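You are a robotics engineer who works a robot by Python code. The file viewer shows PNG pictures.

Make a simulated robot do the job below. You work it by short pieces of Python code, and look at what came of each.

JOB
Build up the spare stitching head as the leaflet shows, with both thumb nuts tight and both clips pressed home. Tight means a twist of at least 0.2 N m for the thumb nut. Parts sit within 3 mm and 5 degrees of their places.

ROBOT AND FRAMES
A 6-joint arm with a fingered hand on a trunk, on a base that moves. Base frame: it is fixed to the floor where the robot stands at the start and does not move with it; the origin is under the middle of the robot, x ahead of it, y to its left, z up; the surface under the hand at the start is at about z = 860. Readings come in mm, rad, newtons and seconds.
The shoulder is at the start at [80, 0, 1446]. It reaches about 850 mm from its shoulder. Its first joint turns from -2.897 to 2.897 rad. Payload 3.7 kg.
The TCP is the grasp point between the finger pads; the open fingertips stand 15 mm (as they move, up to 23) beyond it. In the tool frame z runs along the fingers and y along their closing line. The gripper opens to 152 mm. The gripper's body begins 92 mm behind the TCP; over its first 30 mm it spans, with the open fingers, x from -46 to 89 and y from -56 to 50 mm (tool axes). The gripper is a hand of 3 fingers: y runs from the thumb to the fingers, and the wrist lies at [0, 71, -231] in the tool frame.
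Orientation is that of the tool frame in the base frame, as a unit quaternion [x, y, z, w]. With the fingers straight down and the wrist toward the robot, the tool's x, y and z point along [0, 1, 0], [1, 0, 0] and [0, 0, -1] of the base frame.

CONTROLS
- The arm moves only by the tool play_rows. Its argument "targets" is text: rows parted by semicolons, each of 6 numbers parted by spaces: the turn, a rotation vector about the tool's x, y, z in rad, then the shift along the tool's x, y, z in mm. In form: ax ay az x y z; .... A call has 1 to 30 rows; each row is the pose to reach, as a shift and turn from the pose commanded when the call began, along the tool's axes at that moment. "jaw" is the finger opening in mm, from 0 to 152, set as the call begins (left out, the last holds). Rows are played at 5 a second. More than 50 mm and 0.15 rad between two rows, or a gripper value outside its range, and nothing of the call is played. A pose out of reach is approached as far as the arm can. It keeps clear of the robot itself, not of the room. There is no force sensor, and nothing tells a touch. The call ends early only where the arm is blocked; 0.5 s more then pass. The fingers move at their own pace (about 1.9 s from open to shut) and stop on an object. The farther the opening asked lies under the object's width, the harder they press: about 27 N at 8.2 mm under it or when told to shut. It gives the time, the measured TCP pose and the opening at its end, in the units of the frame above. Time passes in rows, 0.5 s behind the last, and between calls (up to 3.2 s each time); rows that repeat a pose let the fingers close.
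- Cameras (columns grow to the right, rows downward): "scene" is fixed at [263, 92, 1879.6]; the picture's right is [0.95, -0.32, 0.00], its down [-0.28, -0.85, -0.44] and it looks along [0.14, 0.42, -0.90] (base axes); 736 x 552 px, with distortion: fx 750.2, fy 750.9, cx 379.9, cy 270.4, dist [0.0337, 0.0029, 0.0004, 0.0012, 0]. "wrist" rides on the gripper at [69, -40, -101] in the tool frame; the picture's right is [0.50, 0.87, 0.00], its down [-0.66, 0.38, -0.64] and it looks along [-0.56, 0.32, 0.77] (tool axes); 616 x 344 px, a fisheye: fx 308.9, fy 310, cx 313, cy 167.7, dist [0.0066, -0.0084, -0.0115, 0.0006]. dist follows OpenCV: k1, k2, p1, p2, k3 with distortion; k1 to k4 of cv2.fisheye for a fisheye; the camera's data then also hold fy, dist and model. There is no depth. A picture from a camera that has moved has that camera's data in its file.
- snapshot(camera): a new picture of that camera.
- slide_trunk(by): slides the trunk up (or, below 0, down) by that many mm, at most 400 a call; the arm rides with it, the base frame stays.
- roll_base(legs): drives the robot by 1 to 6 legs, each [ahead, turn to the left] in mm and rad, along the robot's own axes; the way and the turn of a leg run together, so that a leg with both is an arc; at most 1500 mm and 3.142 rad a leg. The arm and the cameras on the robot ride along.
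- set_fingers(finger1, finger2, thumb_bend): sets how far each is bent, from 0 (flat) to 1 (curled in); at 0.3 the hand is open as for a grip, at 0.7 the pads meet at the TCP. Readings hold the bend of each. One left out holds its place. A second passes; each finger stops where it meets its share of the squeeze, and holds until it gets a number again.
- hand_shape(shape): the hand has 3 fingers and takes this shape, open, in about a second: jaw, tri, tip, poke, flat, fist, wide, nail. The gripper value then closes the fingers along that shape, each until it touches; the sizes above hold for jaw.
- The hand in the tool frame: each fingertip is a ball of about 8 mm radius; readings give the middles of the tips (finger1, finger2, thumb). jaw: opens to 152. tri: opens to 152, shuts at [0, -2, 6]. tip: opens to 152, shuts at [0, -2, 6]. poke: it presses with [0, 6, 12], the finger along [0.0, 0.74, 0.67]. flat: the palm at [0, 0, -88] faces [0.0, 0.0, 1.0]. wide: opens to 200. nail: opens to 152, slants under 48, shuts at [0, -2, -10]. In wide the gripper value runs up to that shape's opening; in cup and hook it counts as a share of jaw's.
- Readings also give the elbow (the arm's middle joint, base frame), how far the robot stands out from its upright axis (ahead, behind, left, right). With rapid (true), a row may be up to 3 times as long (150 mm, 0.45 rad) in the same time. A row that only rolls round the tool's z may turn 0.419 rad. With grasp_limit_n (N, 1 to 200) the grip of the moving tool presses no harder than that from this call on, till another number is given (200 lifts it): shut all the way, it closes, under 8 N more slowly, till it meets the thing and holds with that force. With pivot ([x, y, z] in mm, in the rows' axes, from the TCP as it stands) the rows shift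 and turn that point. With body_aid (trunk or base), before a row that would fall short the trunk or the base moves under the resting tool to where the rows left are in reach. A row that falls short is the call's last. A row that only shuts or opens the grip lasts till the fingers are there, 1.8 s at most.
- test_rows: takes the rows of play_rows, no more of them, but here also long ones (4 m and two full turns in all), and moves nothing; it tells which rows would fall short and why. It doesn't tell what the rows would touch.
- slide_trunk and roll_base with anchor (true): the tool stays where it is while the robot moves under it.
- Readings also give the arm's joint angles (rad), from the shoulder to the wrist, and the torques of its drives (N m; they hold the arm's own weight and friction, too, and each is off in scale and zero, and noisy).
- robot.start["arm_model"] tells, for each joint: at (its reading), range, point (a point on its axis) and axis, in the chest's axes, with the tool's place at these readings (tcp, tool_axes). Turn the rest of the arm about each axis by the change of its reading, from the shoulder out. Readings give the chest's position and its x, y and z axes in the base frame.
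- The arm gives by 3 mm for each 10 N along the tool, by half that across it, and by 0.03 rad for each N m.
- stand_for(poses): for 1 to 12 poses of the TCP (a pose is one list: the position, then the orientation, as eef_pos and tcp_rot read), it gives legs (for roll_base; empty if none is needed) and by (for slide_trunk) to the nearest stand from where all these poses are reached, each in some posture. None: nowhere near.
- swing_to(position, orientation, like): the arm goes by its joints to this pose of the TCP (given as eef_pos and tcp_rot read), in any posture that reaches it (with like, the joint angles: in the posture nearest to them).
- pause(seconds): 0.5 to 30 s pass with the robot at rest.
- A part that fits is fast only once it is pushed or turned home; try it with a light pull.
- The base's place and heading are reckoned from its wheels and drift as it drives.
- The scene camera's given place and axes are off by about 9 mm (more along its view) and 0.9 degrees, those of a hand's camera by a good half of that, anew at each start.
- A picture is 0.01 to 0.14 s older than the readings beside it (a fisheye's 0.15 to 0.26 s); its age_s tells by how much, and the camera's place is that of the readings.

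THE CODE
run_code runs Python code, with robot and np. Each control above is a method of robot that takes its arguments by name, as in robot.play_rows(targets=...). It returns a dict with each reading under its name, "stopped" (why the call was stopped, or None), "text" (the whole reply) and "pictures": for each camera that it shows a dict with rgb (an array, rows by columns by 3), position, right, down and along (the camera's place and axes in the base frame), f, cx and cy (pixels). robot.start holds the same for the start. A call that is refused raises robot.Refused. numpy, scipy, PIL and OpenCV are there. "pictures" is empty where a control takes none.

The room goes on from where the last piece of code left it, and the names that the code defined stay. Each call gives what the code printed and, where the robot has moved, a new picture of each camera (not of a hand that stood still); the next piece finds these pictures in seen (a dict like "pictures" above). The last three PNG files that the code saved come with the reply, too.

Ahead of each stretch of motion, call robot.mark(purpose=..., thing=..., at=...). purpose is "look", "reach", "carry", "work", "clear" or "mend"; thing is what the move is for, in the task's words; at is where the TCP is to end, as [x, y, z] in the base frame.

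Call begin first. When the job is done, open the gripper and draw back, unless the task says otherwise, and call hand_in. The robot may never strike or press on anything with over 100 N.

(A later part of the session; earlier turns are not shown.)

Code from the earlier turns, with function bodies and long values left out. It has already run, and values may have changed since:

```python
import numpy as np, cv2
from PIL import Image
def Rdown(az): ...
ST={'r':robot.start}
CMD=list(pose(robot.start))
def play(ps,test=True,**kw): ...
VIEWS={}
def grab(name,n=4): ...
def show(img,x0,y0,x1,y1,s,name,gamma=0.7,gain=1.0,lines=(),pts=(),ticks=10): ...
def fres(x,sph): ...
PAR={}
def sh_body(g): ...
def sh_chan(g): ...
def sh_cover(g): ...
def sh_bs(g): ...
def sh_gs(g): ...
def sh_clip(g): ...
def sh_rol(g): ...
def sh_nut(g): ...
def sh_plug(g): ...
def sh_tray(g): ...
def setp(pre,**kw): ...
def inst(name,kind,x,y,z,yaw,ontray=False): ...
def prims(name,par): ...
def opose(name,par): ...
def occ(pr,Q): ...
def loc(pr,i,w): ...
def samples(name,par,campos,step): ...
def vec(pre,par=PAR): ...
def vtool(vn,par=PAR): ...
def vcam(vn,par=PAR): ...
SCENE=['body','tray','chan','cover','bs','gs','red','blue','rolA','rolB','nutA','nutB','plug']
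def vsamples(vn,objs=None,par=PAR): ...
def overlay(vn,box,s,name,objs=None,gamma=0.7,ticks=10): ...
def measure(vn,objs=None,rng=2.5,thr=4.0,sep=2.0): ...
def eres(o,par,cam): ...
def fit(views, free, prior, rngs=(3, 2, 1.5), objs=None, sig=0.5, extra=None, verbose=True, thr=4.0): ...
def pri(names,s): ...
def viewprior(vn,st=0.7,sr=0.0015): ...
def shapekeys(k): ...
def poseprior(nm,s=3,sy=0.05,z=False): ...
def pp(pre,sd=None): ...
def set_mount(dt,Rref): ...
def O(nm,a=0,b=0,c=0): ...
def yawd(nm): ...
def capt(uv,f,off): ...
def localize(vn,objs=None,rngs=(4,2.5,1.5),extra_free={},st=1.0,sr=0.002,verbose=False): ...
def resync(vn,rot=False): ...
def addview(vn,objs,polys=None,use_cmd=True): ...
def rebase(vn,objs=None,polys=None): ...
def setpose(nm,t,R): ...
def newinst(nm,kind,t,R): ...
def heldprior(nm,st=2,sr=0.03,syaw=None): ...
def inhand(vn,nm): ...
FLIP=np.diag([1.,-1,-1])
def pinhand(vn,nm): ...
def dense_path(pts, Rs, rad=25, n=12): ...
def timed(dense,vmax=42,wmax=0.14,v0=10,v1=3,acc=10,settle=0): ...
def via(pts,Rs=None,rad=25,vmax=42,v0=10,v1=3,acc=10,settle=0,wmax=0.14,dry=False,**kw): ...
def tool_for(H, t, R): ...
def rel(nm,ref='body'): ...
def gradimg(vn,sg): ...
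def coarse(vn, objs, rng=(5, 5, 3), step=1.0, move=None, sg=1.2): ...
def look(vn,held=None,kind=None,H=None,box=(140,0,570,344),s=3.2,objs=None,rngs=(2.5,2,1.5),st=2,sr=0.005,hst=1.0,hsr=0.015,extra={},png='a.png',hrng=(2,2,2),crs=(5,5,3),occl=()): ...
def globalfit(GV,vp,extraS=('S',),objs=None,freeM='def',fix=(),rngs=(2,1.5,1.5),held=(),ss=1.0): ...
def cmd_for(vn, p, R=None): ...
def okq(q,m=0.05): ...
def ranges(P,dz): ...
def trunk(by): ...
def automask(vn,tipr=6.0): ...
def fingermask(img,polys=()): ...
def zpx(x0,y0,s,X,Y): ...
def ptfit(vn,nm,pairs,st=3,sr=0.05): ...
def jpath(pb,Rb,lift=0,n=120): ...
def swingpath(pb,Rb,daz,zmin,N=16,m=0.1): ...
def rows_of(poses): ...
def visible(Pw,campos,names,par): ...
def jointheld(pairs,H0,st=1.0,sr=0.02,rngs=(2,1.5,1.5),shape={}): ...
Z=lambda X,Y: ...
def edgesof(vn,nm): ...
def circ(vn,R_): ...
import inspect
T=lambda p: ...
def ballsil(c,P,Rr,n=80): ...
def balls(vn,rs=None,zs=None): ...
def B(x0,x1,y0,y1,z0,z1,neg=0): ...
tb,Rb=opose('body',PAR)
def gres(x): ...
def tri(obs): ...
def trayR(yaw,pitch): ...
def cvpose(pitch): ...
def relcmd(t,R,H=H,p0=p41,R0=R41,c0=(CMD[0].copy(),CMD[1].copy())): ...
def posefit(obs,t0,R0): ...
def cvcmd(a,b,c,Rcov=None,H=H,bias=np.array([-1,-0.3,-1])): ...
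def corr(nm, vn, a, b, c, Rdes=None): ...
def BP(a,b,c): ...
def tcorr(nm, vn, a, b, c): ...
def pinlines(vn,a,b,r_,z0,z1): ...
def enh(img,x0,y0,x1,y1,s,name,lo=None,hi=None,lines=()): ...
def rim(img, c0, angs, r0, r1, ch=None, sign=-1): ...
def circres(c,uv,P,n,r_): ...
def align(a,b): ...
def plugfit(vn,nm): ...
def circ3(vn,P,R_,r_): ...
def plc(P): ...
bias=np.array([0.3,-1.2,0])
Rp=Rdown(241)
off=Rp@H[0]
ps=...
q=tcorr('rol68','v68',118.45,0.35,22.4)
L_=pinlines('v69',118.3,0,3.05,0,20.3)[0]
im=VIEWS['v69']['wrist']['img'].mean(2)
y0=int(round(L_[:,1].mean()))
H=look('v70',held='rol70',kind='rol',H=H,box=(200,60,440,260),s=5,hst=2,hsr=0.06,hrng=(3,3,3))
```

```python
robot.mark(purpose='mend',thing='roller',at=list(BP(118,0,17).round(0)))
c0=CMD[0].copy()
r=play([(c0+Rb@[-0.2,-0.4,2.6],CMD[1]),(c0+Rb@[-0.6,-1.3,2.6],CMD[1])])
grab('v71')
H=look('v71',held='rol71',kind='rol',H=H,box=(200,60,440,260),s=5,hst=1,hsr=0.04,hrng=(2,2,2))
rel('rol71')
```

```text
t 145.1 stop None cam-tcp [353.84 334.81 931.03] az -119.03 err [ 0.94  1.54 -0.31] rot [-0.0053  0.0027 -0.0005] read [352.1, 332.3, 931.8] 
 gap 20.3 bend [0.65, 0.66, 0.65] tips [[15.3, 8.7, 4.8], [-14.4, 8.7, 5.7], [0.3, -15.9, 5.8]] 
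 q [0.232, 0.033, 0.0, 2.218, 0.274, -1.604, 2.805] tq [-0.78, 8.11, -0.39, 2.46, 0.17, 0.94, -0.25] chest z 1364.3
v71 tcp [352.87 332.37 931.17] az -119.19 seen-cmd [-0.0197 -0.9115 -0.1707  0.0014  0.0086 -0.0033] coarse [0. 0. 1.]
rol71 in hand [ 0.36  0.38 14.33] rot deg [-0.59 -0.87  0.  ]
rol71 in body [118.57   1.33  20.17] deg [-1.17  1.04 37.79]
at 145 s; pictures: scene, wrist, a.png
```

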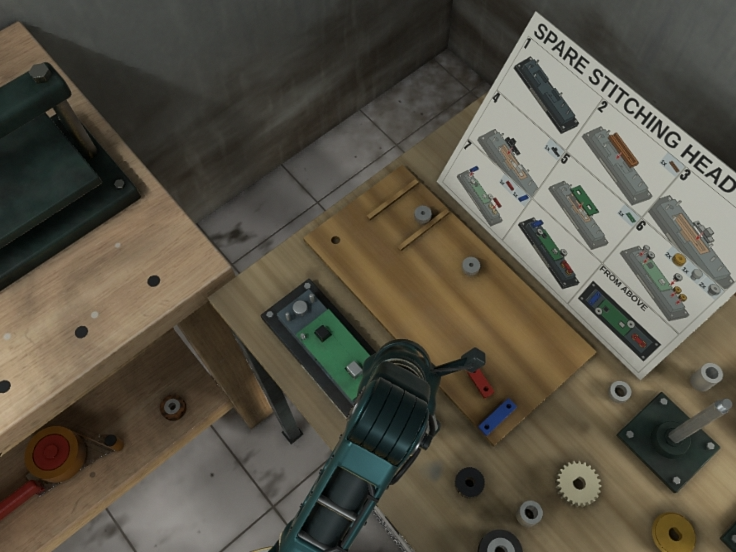

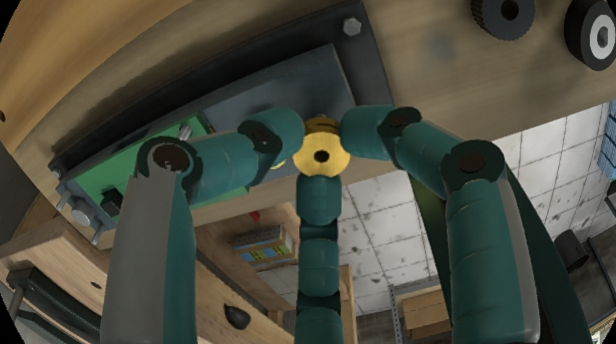

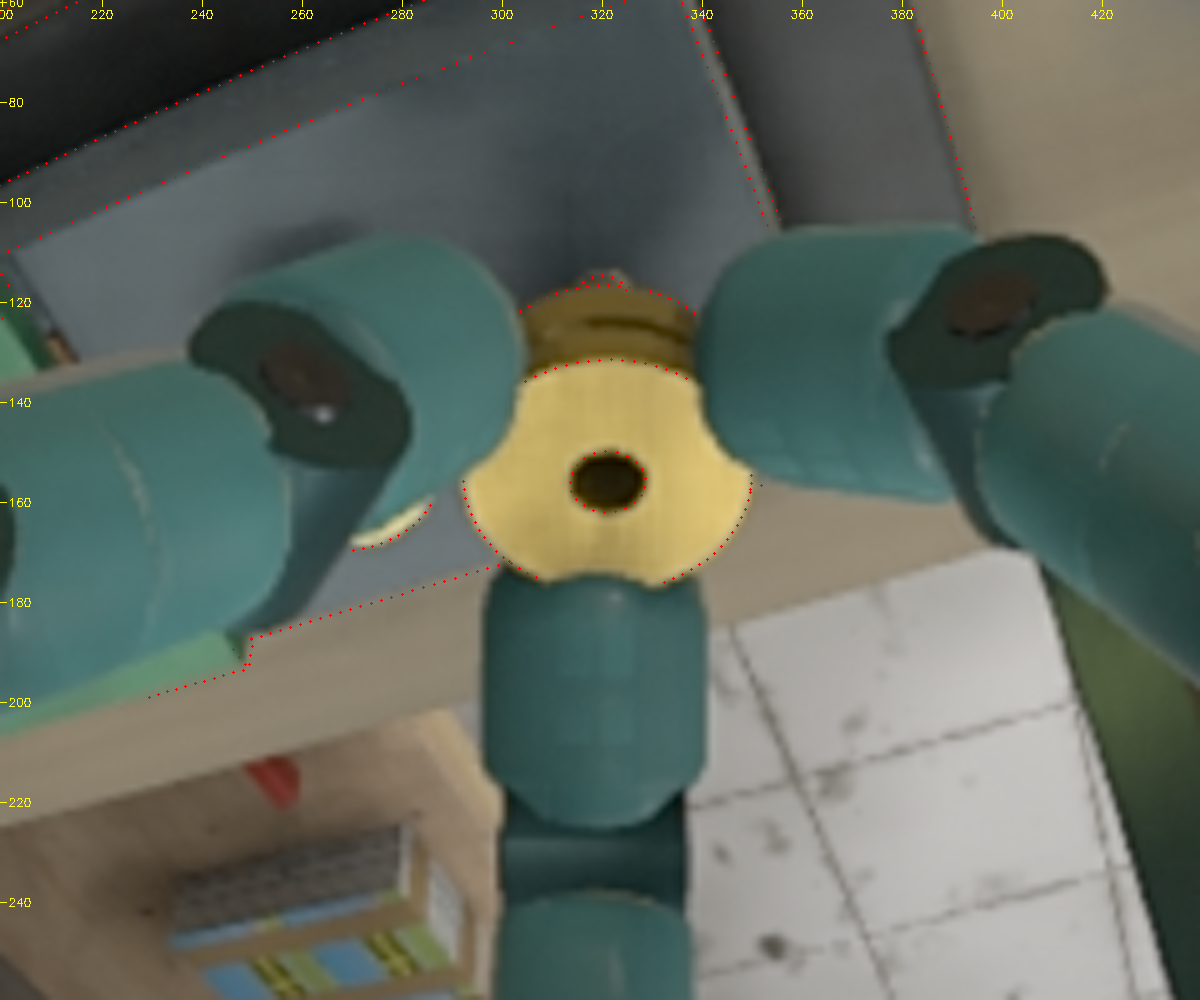

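```python
c0=CMD[0].copy()
r=play([(c0+Rb@[-0.1,-1.0,0],CMD[1]),(c0+Rb@[-0.15,-1.3,-1.0],CMD[1]),(c0+Rb@[-0.15,-1.3,-3.0],CMD[1])])
grab('v72')
H=look('v72',held='rol72',kind='rol',H=H,box=(200,60,440,260),s=5,hst=1,hsr=0.04,hrng=(2,2,2))
rel('rol72')
```

```text
t 146.0 stop None cam-tcp [352.05 333.47 928.74] az -118.99 err [0.42 0.56 0.4 ] rot [-0.0051  0.0016  0.0003] read [349.9, 334.5, 928.9] 
 gap 20.3 bend [0.65, 0.66, 0.65] tips [[15.3, 8.7, 4.8], [-14.4, 8.7, 5.7], [0.7, -16.3, 5.9]] 
 q [0.232, 0.026, 0.0, 2.213, 0.274, -1.592, 2.803] tq [0.05, 7.76, -0.42, 2.67, 0.24, 0.82, -0.22] chest z 1364.4
v72 tcp [350.96 332.17 927.79] az -119.18 seen-cmd [-0.6779 -0.7419 -0.5455  0.0011  0.0084 -0.0031] coarse [-1.  0.  0.]
rol72 in hand [ 0.5   0.2  14.58] rot deg [ 0.47 -0.04  0.  ]
rol72 in body [118.01  -0.28  16.54] deg [ 0.11  0.57 37.8 ]
at 146 s; pictures: scene, wrist, a.png
```

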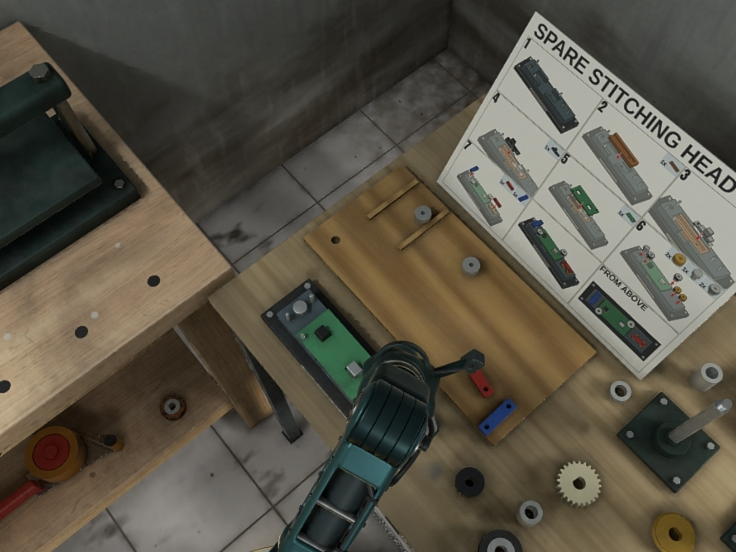

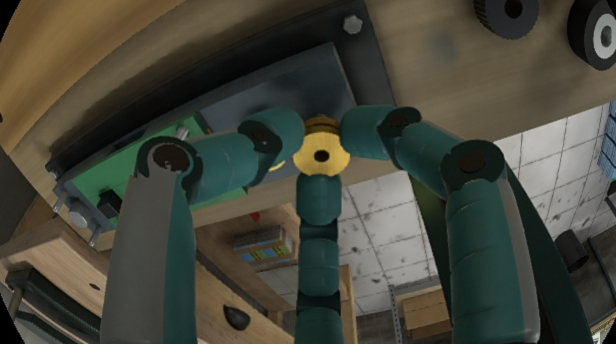

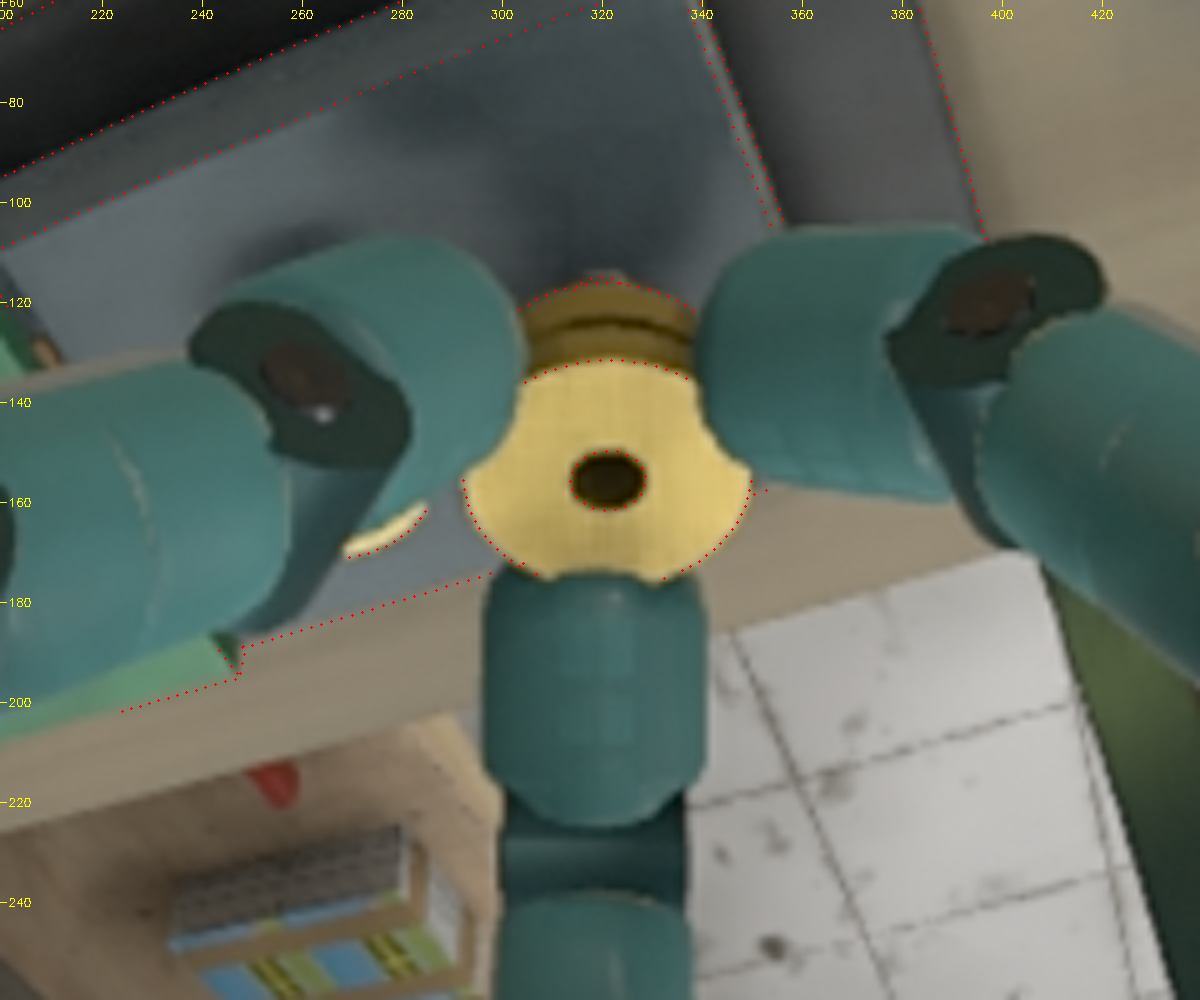

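```python
robot.mark(purpose='carry',thing='roller',at=list(BP(118,0,17).round(0)))
r=play([tcorr('rol72','v72',*x) for x in ((118.1,-0.2,12.5),(118.1,-0.2,7),(118.1,-0.2,3))])
c0=CMD[0].copy()
robot.mark(purpose='clear',thing='roller',at=list((c0+[0,0,32]).round(0)))
r=play([(c0,CMD[1]),(c0+[0,0,6],CMD[1]),(c0+[0,0,20],CMD[1]),(c0+[0,0,32]+4*Rb[:,1],CMD[1])],jaw=32)
grab('v73')
newinst('rolS2','rol',BP(118.1,0,0),Rb)
look('v73',png=None,occl=['rolS2'])
pr=poseprior('rolS2',2,z=True); sd=fit(['v73'],list(pr),pr,rngs=(3,2.5,2,1.5),objs=['rolS2'],verbose=False)
rel('rolS2'); overlay('v73',(160,20,480,260),4.2,'a.png',ticks=20)
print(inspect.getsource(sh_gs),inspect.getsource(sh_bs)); print({k:round(v,2) for k,v in PAR.items() if k[:3] in('gs.','bs.','nut')}); rel('gsS'); rel('bsS')
```

```text
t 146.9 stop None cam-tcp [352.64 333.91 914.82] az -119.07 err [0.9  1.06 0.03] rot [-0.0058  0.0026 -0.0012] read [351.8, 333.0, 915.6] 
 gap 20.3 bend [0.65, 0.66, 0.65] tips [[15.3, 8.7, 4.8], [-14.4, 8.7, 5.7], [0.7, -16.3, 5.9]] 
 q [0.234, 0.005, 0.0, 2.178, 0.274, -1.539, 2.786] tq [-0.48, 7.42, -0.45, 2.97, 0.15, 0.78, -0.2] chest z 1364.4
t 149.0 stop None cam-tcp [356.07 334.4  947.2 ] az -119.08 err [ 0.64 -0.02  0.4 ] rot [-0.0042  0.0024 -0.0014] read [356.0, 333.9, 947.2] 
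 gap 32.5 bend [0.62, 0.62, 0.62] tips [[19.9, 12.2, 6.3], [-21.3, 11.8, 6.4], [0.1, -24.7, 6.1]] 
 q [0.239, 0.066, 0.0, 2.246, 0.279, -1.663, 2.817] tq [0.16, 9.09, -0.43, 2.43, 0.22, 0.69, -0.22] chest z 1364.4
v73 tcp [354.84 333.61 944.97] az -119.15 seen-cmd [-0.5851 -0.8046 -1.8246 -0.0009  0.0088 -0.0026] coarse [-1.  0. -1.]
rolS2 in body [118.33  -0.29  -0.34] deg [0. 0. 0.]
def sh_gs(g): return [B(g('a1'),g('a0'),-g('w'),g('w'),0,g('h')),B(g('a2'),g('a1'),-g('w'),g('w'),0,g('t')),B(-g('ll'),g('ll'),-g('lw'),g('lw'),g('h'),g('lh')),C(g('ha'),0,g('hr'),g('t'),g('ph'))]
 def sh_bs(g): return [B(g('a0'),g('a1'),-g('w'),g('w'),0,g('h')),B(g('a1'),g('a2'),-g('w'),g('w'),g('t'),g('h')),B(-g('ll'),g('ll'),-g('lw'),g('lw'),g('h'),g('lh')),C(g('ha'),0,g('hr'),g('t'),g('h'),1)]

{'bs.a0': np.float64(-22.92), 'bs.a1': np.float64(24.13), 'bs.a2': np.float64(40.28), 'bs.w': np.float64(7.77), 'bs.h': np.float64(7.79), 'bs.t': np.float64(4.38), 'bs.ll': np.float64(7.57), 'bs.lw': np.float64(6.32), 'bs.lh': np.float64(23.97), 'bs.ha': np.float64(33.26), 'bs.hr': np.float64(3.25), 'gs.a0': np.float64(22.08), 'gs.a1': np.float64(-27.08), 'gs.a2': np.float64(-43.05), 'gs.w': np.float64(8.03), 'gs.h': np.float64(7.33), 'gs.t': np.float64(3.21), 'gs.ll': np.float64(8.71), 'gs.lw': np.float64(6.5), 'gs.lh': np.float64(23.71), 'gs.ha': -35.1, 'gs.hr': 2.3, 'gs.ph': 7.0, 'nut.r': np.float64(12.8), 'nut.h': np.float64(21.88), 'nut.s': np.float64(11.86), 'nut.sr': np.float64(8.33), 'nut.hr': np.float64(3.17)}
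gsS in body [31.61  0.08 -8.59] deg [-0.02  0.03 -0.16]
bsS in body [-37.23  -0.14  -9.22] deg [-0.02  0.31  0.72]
at 149 s; pictures: scene, wrist, a.png
```

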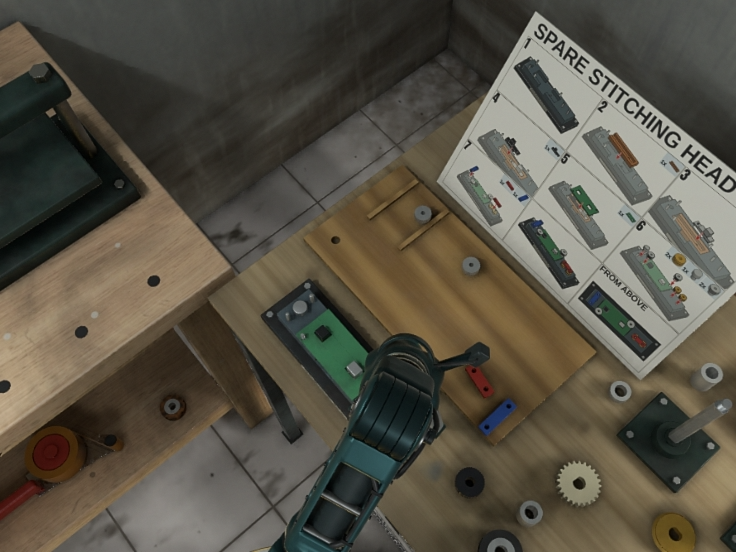

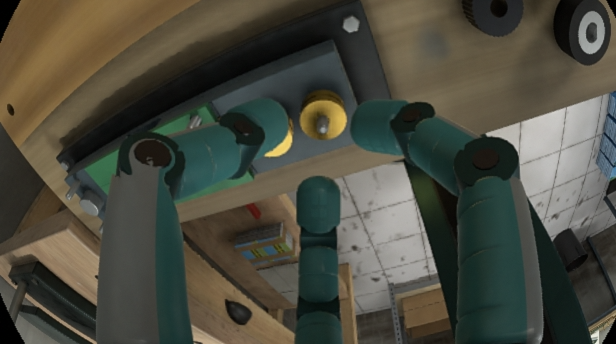

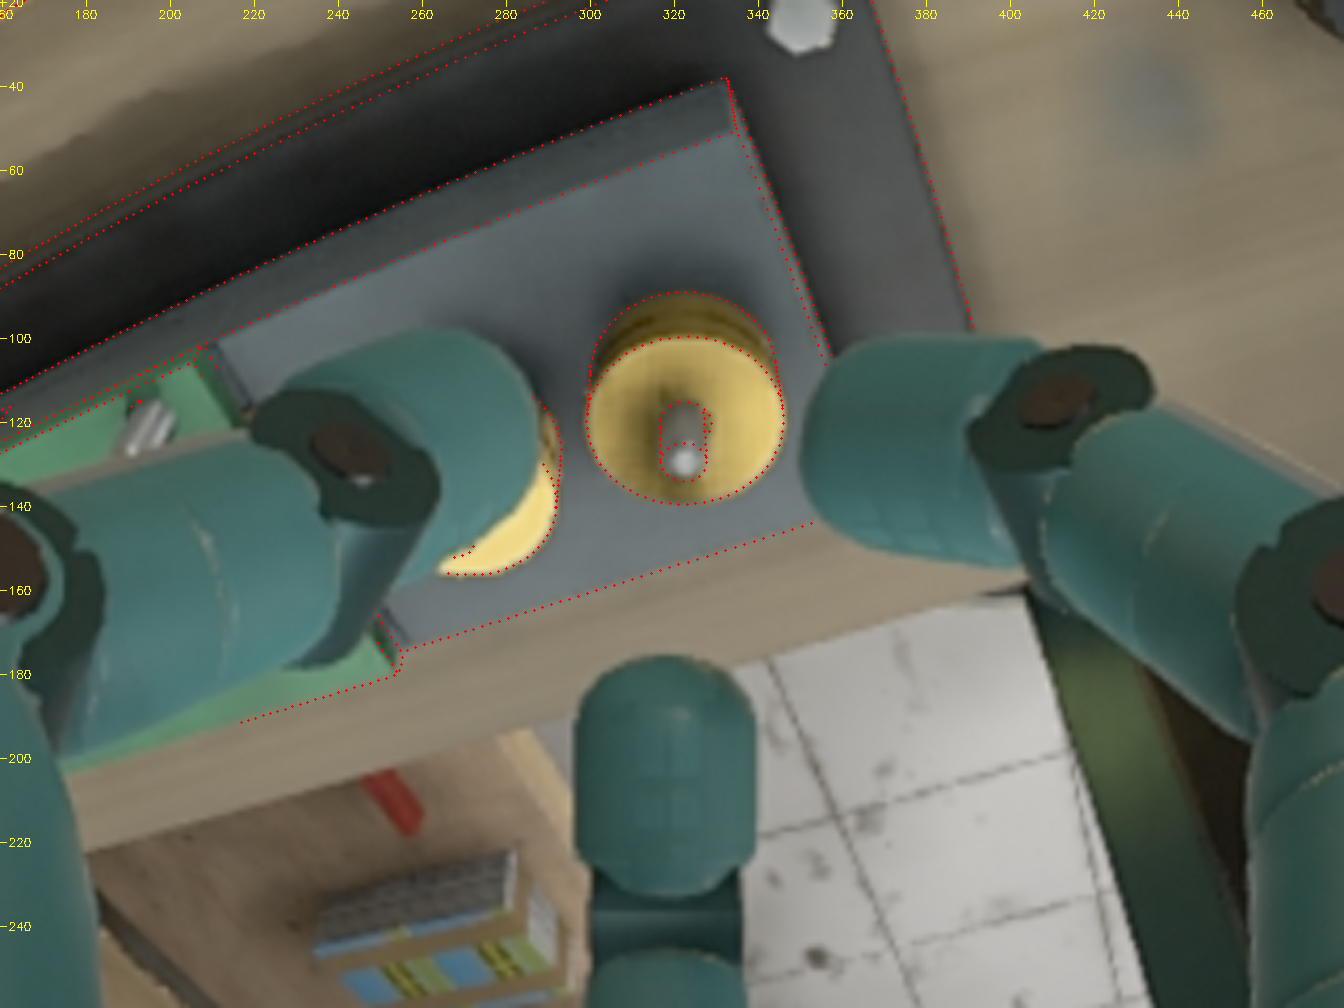

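```python
SCENE.append('rolS2')
P=O('nutA')
robot.mark(purpose='reach',thing='thumb nut',at=[P[0].round(),P[1].round(),891])
ps=via([[P[0]-35,P[1]-38,938],[P[0]-0.3,P[1]-0.3,913]],[268,274],rad=25,vmax=46,v0=18,v1=4,acc=16,settle=1,dry=True)
print(robot.test_rows(targets=rows_of(ps))['text'])
r=play(ps,jaw=38)
grab('v74')
look('v74',box=(100,0,560,300),s=2.9,extra={**poseprior('nutA',1),**poseprior('nutB',1)})
print(O('nutA').round(2),O('nutB').round(2))
print(inhand('v74','nutA')[0].round(2))
```

```text
every row is in reach
fingertips at the last pose, as now bent (base frame): [[547.0, 506.0, 908.0], [506.0, 503.0, 908.0], [524.0, 540.0, 908.0]]
t 151.3 stop None cam-tcp [525.63 517.31 913.1 ] az -86.07 err [-0.32  1.35  0.1 ] rot [-0.0053  0.0009 -0.0013] read [526.4, 515.9, 912.4] 
 gap 38.4 bend [0.6, 0.6, 0.6] tips [[23.1, 13.3, 6.7], [-24.5, 13.2, 6.3], [-0.6, -26.9, 5.3]] 
 q [0.201, 0.866, 0.0, 0.735, 0.599, -1.23, 2.063] tq [0.13, 19.72, -0.47, 3.2, 0.43, 0.47, -0.12] chest z 1364.4
v74 tcp [524.77 516.36 911.52] az -86.06 seen-cmd [-1.1855  0.391  -1.4797 -0.0056  0.0001 -0.0011] coarse [-1.  0. -1.]
[526.07 516.24 868.5 ] [487.22 619.46 868.5 ]
[ 1.32 -0.04 43.02]
at 151 s; pictures: scene, wrist, a.png
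```

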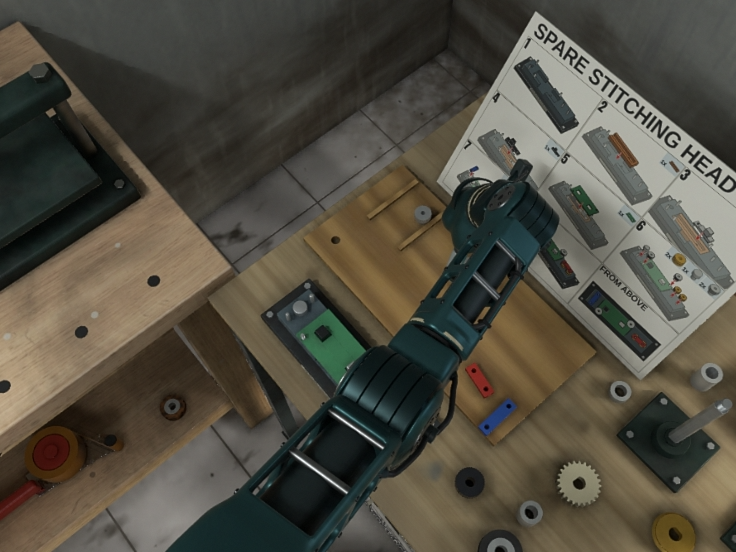

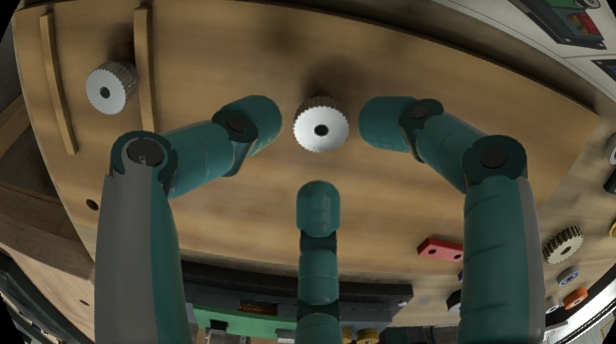

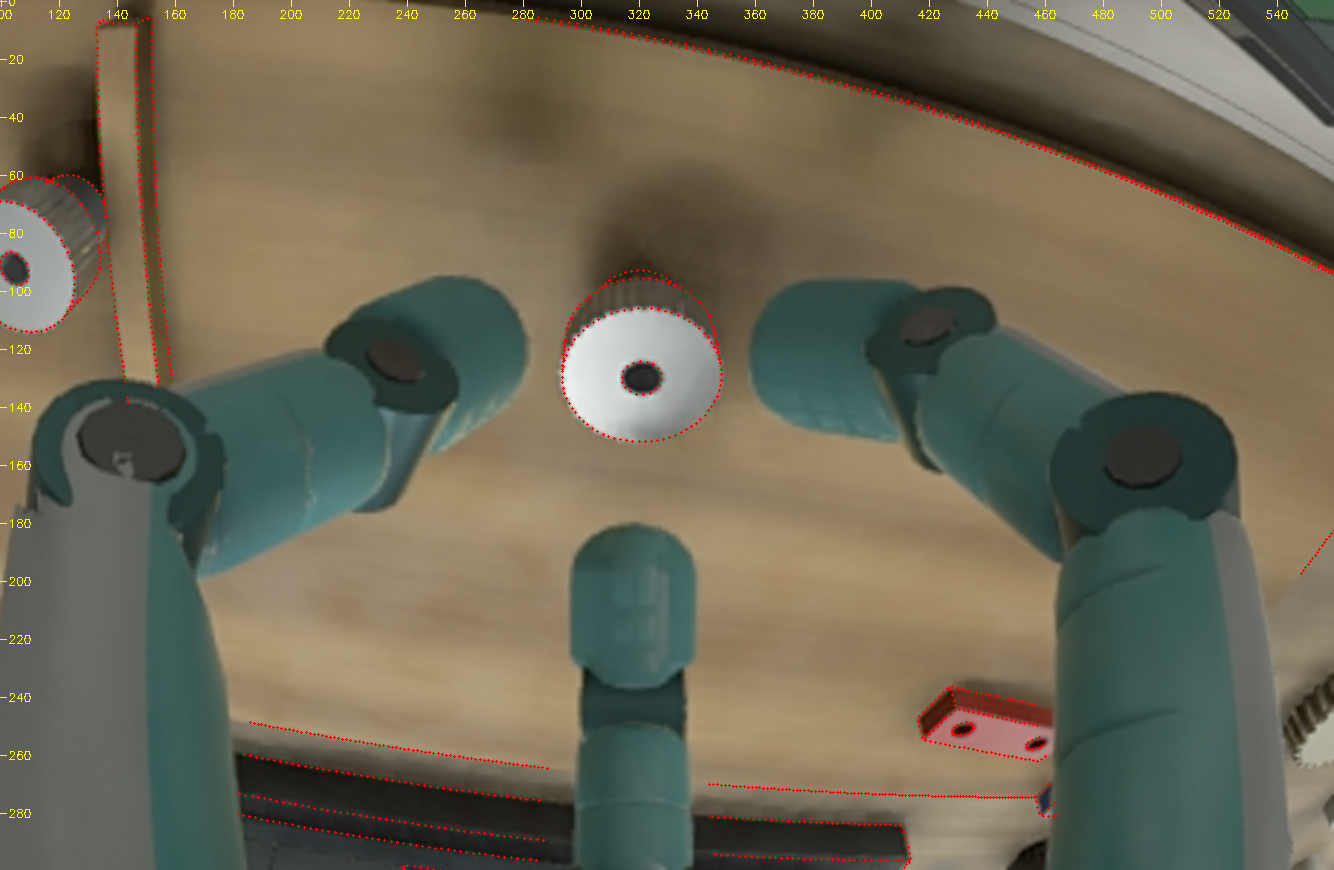

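```python
p,R=vtool('v74'); c0=CMD[0].copy(); d=1.2*R[:,0]-0.6*R[:,1]
r=via([c0+d+[0,0,-8],c0+d+[0,0,-20.5]],rad=3,vmax=9,v0=6,v1=2,acc=3)
r=play([tuple(CMD)],jaw=0,grasp_limit_n=12)
SCENE.remove('nutA')
Pp=BP(51.2,23.8,34)
robot.mark(purpose='carry',thing='thumb nut',at=list(Pp.round(0)))
r=trunk(108)
grab('v75')
H=look('v75',held='nut75',kind='nut',H=(np.array([0,0.6,22.7]),FLIP.copy()),box=(200,60,440,260),s=5,hst=1.5,hsr=0.05,hrng=(3,3,3),crs=(4,4,4))
print(ST['r']['trunk travel left (down, up)'] if 'trunk travel left (down, up)' in ST['r'] else '')
print(ranges(BP(51.2,23.8,42),0),ranges(BP(51.2,23.8,27),0))
```

```text
t 152.4 stop None cam-tcp [527.17 517.6  892.95] az -86.17 err [0.06 0.95 0.46] rot [-0.0046  0.0007 -0.003 ] read [527.4, 516.8, 892.6] 
 gap 38.4 bend [0.6, 0.6, 0.6] tips [[23.1, 13.3, 6.7], [-24.5, 13.2, 6.3], [-0.6, -26.9, 5.3]] 
 q [0.202, 0.895, 0.0, 0.595, 0.625, -1.141, 1.997] tq [-0.18, 20.82, -0.35, 3.37, 0.46, 0.51, -0.19] chest z 1364.4
t 153.7 stop None cam-tcp [527.5  517.89 892.89] az -86.18 err [0.4  1.25 0.39] rot [-0.0038  0.0003 -0.0032] read [527.7, 517.0, 892.7] 
 gap 20.7 bend [0.64, 0.64, 0.65] tips [[17.7, 10.4, 5.5], [-16.4, 9.9, 5.7], [0.1, -17.2, 6.1]] 
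 q [0.202, 0.897, 0.0, 0.595, 0.625, -1.14, 1.995] tq [-0.25, 20.11, -0.45, 2.9, 0.43, 0.55, -0.23] chest z 1364.4
t 155.6 stop None cam-tcp [527.18 517.23 999.89] az -86.23 err [ 0.07  0.58 -0.6 ] rot [-0.004   0.0002 -0.004 ] read [526.9, 516.9, 999.5] 
 gap 20.9 bend [0.65, 0.64, 0.65] tips [[16.5, 9.8, 4.8], [-16.4, 9.9, 5.7], [-0.1, -15.8, 6.1]] 
 q [0.202, 0.894, 0.0, 0.606, 0.623, -1.147, 2.0] tq [-0.18, 20.76, -0.42, 3.38, 0.38, 0.38, -0.12] chest z 1471.7
v75 tcp [ 527.1   516.6  1000.06] az -86.15 seen-cmd [-0.0103 -0.0415 -0.4315 -0.0027 -0.0027 -0.0027] coarse [ 0.  0. -1.]
nut75 in hand [-0.63  1.79 22.87] rot deg [-0.77  0.34 -0.  ]
[-835.0, 5.0]
[(128, 220), (238, 331)] [(123, 221), (238, 336)]
at 156 s; pictures: scene, wrist, a.png
```

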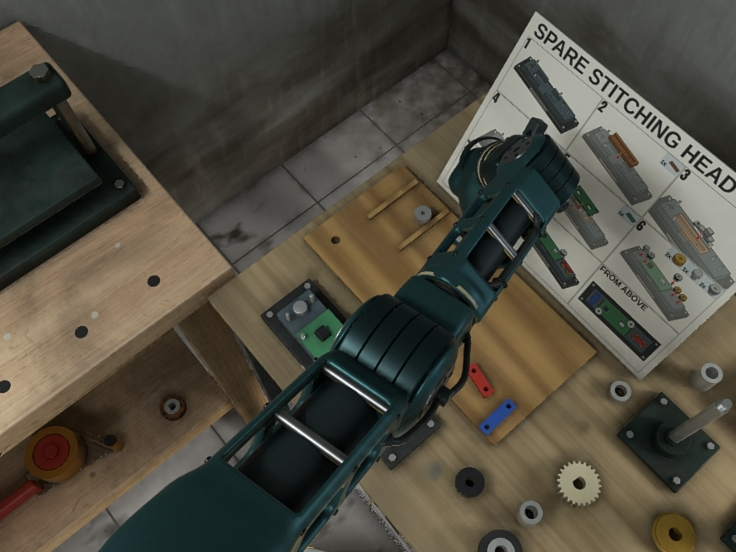

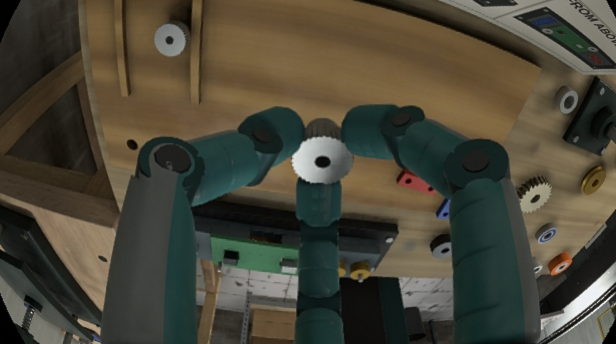

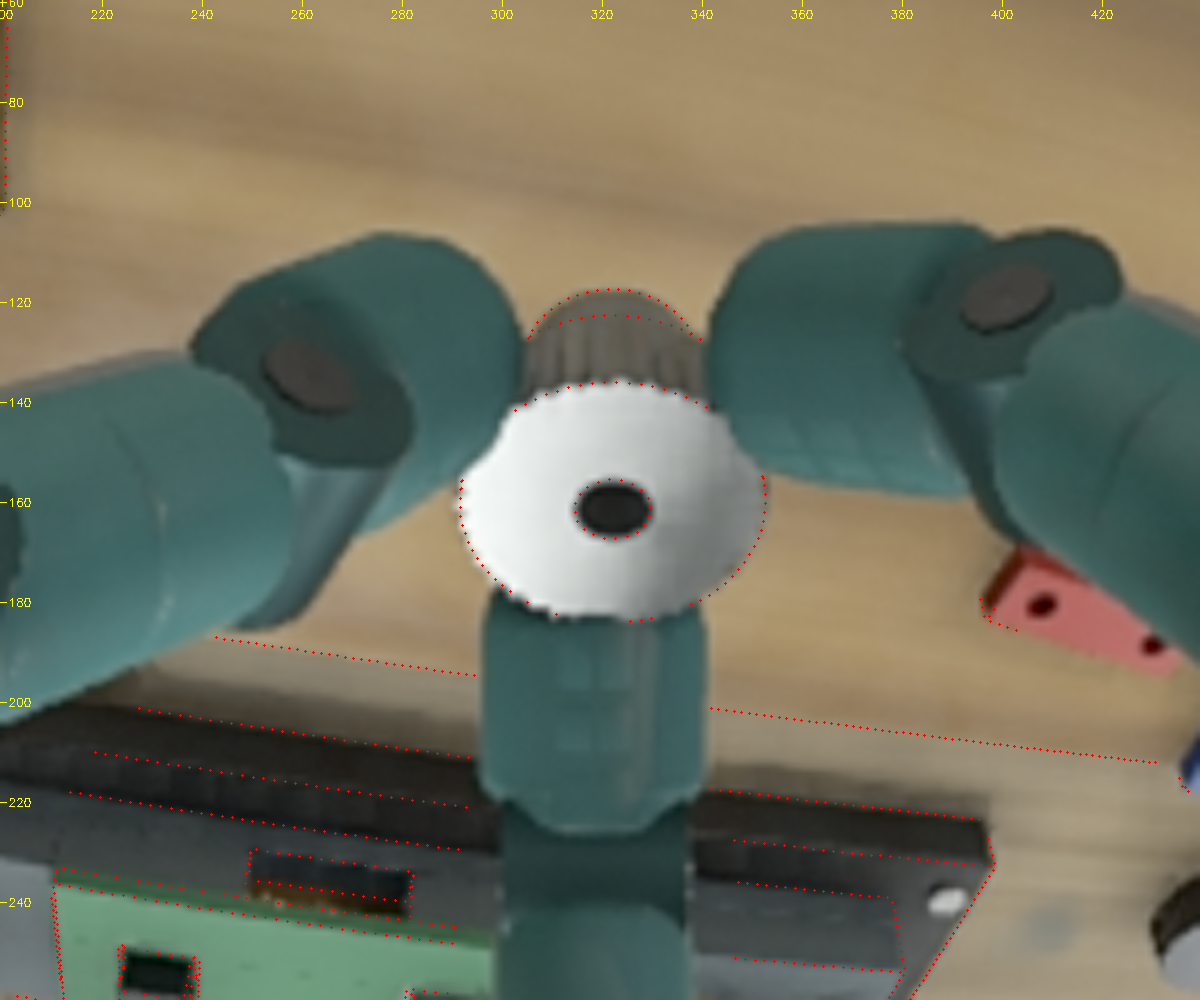

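```python
bias=np.array([-0.5,-0.5,-0.5]); Rp=Rdown(327); off=Rp@H[0]
ps=via([BP(48,70,50)-off-bias,BP(51.2,23.8,30)-off-bias,BP(51.2,23.8,21.5)-off-bias],[316,Rp,Rp],rad=12,vmax=42,v0=16,v1=2.5,acc=14,settle=1,dry=True)
print(robot.test_rows(targets=rows_of(ps))['text'])
r=play(ps)
grab('v76',8)
H=look('v76',held='nut76',kind='nut',H=H,box=(160,20,480,260),s=4.2,hst=1,hsr=0.03,hrng=(2,2,2))
rel('nut76')
```

```text
every row is in reach
fingertips at the last pose, as now bent (base frame): [[363.0, 413.0, 937.0], [346.0, 385.0, 936.0], [333.0, 413.0, 936.0]]
t 158.0 stop None cam-tcp [346.11 405.19 941.06] az -33.05 err [-0.45  0.52 -0.48] rot [-0.0081  0.0013 -0.0009] read [346.1, 405.4, 941.3] 
 gap 20.9 bend [0.65, 0.64, 0.65] tips [[16.5, 9.8, 4.8], [-16.4, 9.9, 5.7], [-0.1, -15.8, 6.1]] 
 q [0.168, 0.302, 0.0, 1.464, 0.707, -1.918, 1.468] tq [0.01, 12.99, -0.41, 2.45, 0.46, 0.22, -0.16] chest z 1471.7
v76 tcp [345.76 404.52 943.18] az -32.94 seen-cmd [-0.7945 -0.1531  1.6442 -0.007   0.0024  0.0011] coarse [-1.  0.  2.]
nut76 in hand [-0.49  1.83 22.91] rot deg [-0.94  0.54  0.  ]
nut76 in body [50.84 23.69 23.62] deg [ -0.45  -1.2  124.05]
at 158 s; pictures: scene, wrist, a.png
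```

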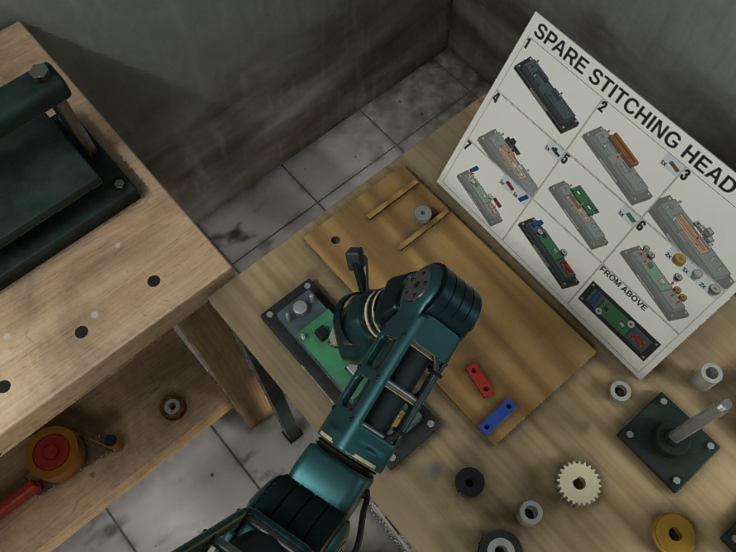

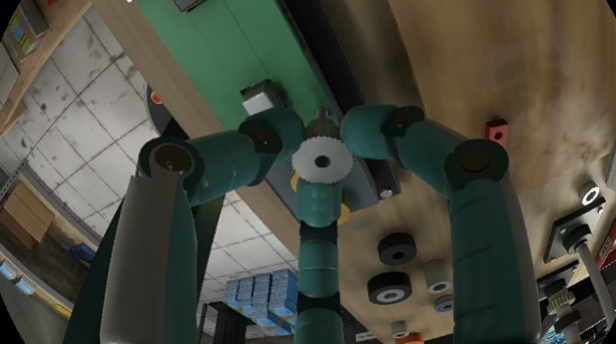

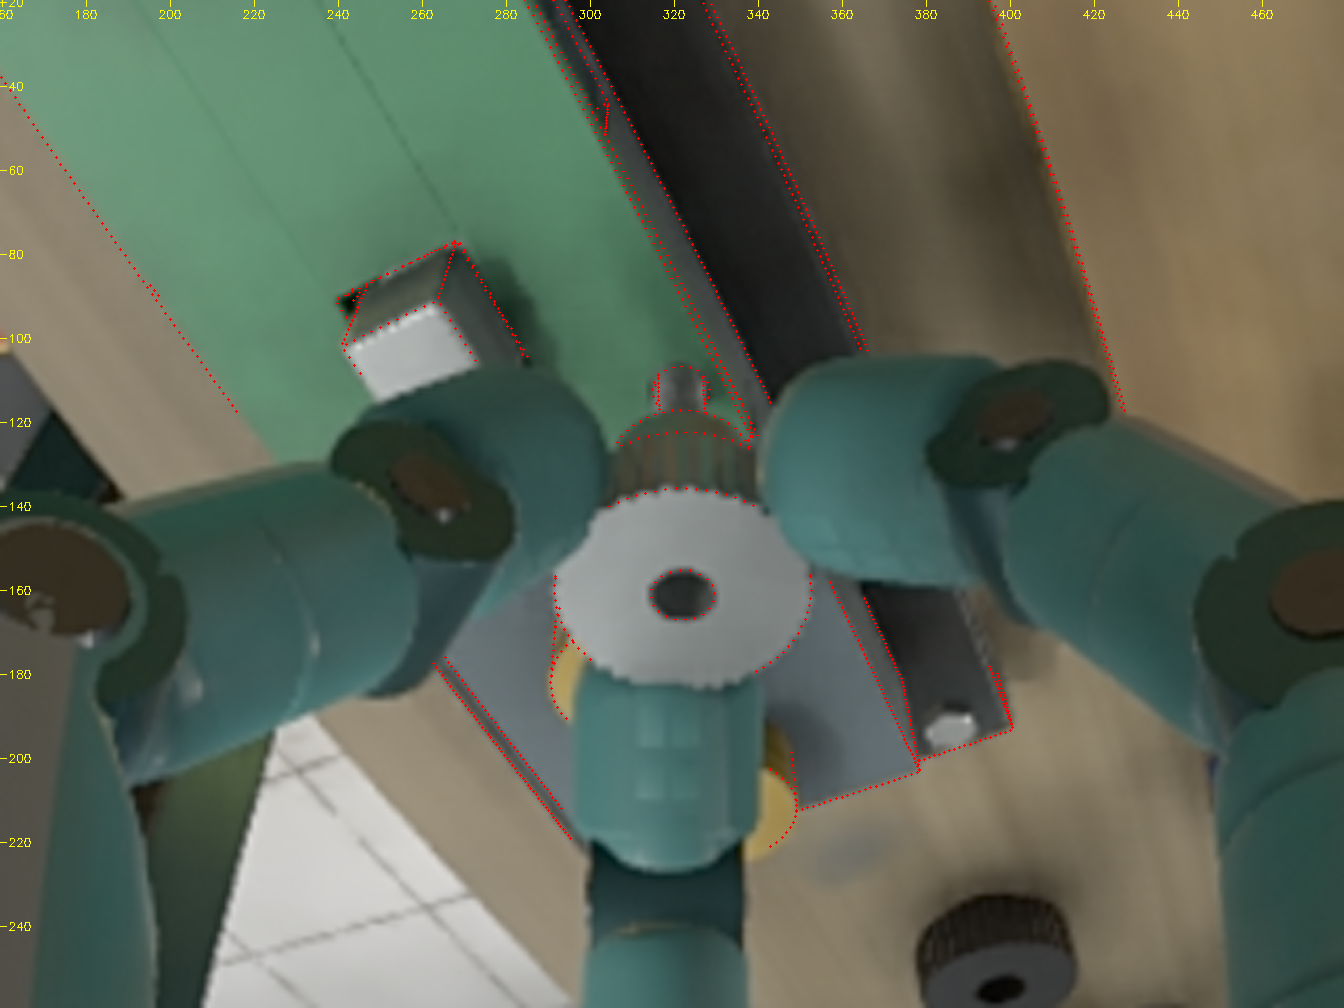

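```python
L_=pinlines('v76',51.19,23.77,2.8,4.5,16.3)[0]
a1=show(VIEWS['v76']['wrist']['img'],300,95,345,135,14,None,lines=[L_],gamma=0.6)
q=tcorr('nut76','v76',51.2,23.8,18.6)
r=play([(q[0]+[0,0,1.5],q[1]),q,q])
grab('v77',8)
H=look('v77',held='nut77',kind='nut',H=H,png=None,hst=0.7,hsr=0.02,hrng=None)
rel('nut77')
t_,R_=opose('nut77',PAR)
a2=show(VIEWS['v77']['wrist']['img'],300,95,345,135,14,None,lines=[pinlines('v77',51.19,23.77,2.8,4.5,16.3)[0],(circ3('v77',t_,R_,8.33),(255,255,0))],gamma=0.6)
Image.fromarray(np.hstack([a1,a2])).save('a.png')
```

```text
t 159.1 stop None cam-tcp [347.08 405.86 935.67] az -33.13 err [ 0.28  1.47 -0.85] rot [-0.0096  0.0005 -0.0022] read [348.3, 405.6, 935.1] 
 gap 20.6 bend [0.65, 0.64, 0.65] tips [[16.5, 9.8, 4.8], [-16.4, 9.9, 5.7], [-0.1, -15.8, 6.1]] 
 q [0.169, 0.304, 0.0, 1.443, 0.702, -1.904, 1.454] tq [-0.26, 12.55, -0.41, 2.91, 0.51, 0.13, -0.2] chest z 1471.7
v77 tcp [346.58 404.09 936.15] az -33.13 seen-cmd [-0.2159 -0.3025 -0.367  -0.0064  0.0046 -0.0023] coarse [ 0. -1.  0.]
nut77 in hand [-0.42  1.77 22.75] rot deg [-1.08  0.56  0.  ]
nut77 in body [51.44 24.25 16.74] deg [ -0.49  -1.21 123.85]
at 159 s; pictures: scene, wrist, a.png
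```

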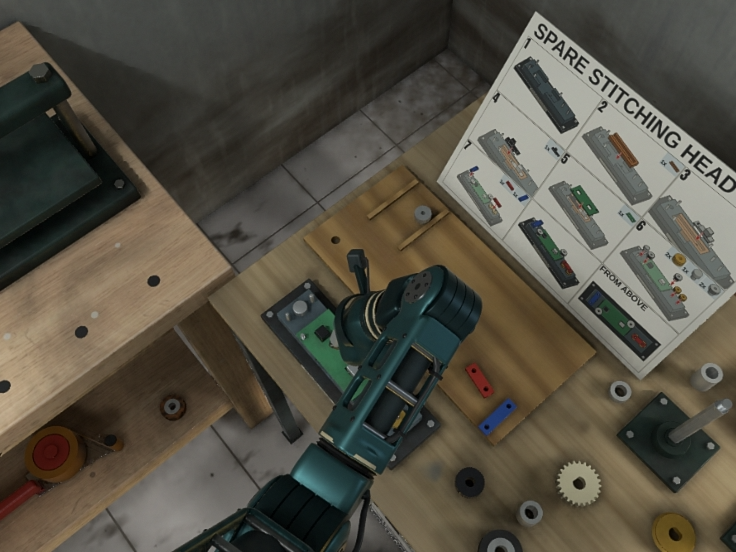

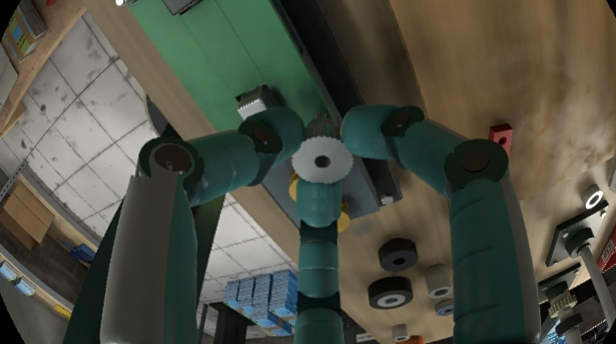

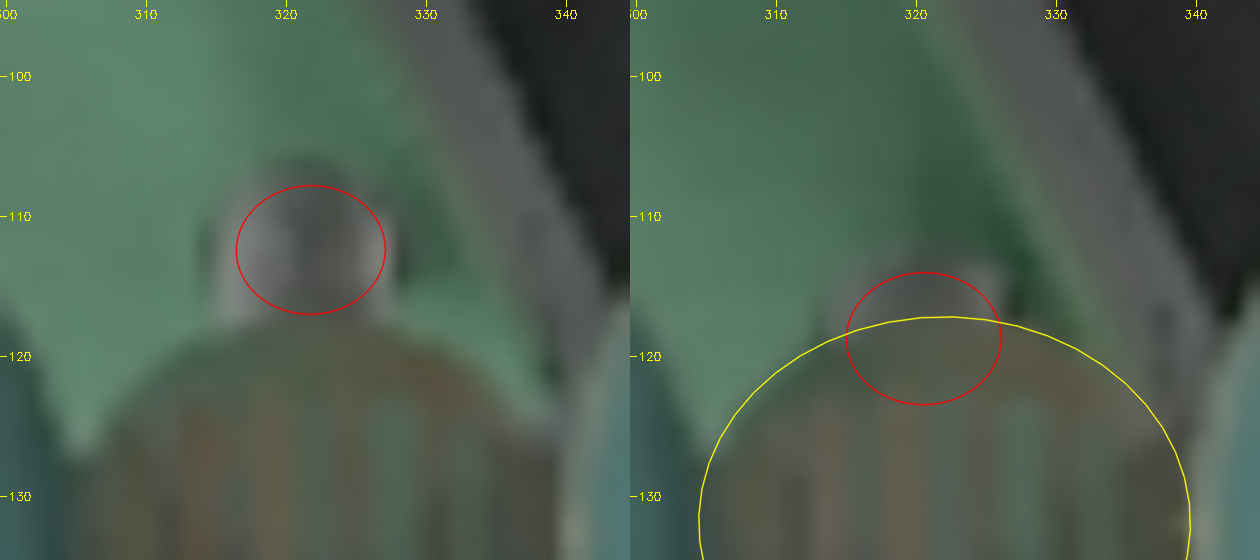

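```python
r=play([tcorr('nut77','v77',*x) for x in ((51.1,23.6,16.6),(51.15,23.65,15),(51.15,23.65,13.5))])
grab('v78',8)
H=look('v78',held='nut78',kind='nut',H=H,box=(200,60,440,260),s=5,hst=1.5,hsr=0.04,hrng=(2,2,2))
rel('nut78')
```

```text
t 160.2 stop None cam-tcp [346.42 404.88 933.69] az -33.02 err [0.29 0.45 0.41] rot [-0.0073  0.0006 -0.0004] read [346.4, 405.0, 933.9] 
 gap 20.7 bend [0.65, 0.64, 0.65] tips [[16.5, 9.8, 4.8], [-16.4, 9.9, 5.7], [-0.1, -15.8, 6.1]] 
 q [0.168, 0.302, 0.0, 1.436, 0.7, -1.897, 1.449] tq [-0.31, 12.29, -0.36, 2.76, 0.51, 0.15, -0.19] chest z 1471.7
v78 tcp [345.8  404.42 933.6 ] az -33.10 seen-cmd [-0.3233 -0.0068  0.32   -0.0069  0.0046 -0.0017] coarse [ 0. -1.  0.]
nut78 in hand [-0.26  1.82 22.67] rot deg [-1.34  0.82  0.  ]
nut78 in body [50.8  23.82 14.27] deg [ -0.4   -1.64 123.88]
at 160 s; pictures: scene, wrist, a.png
```

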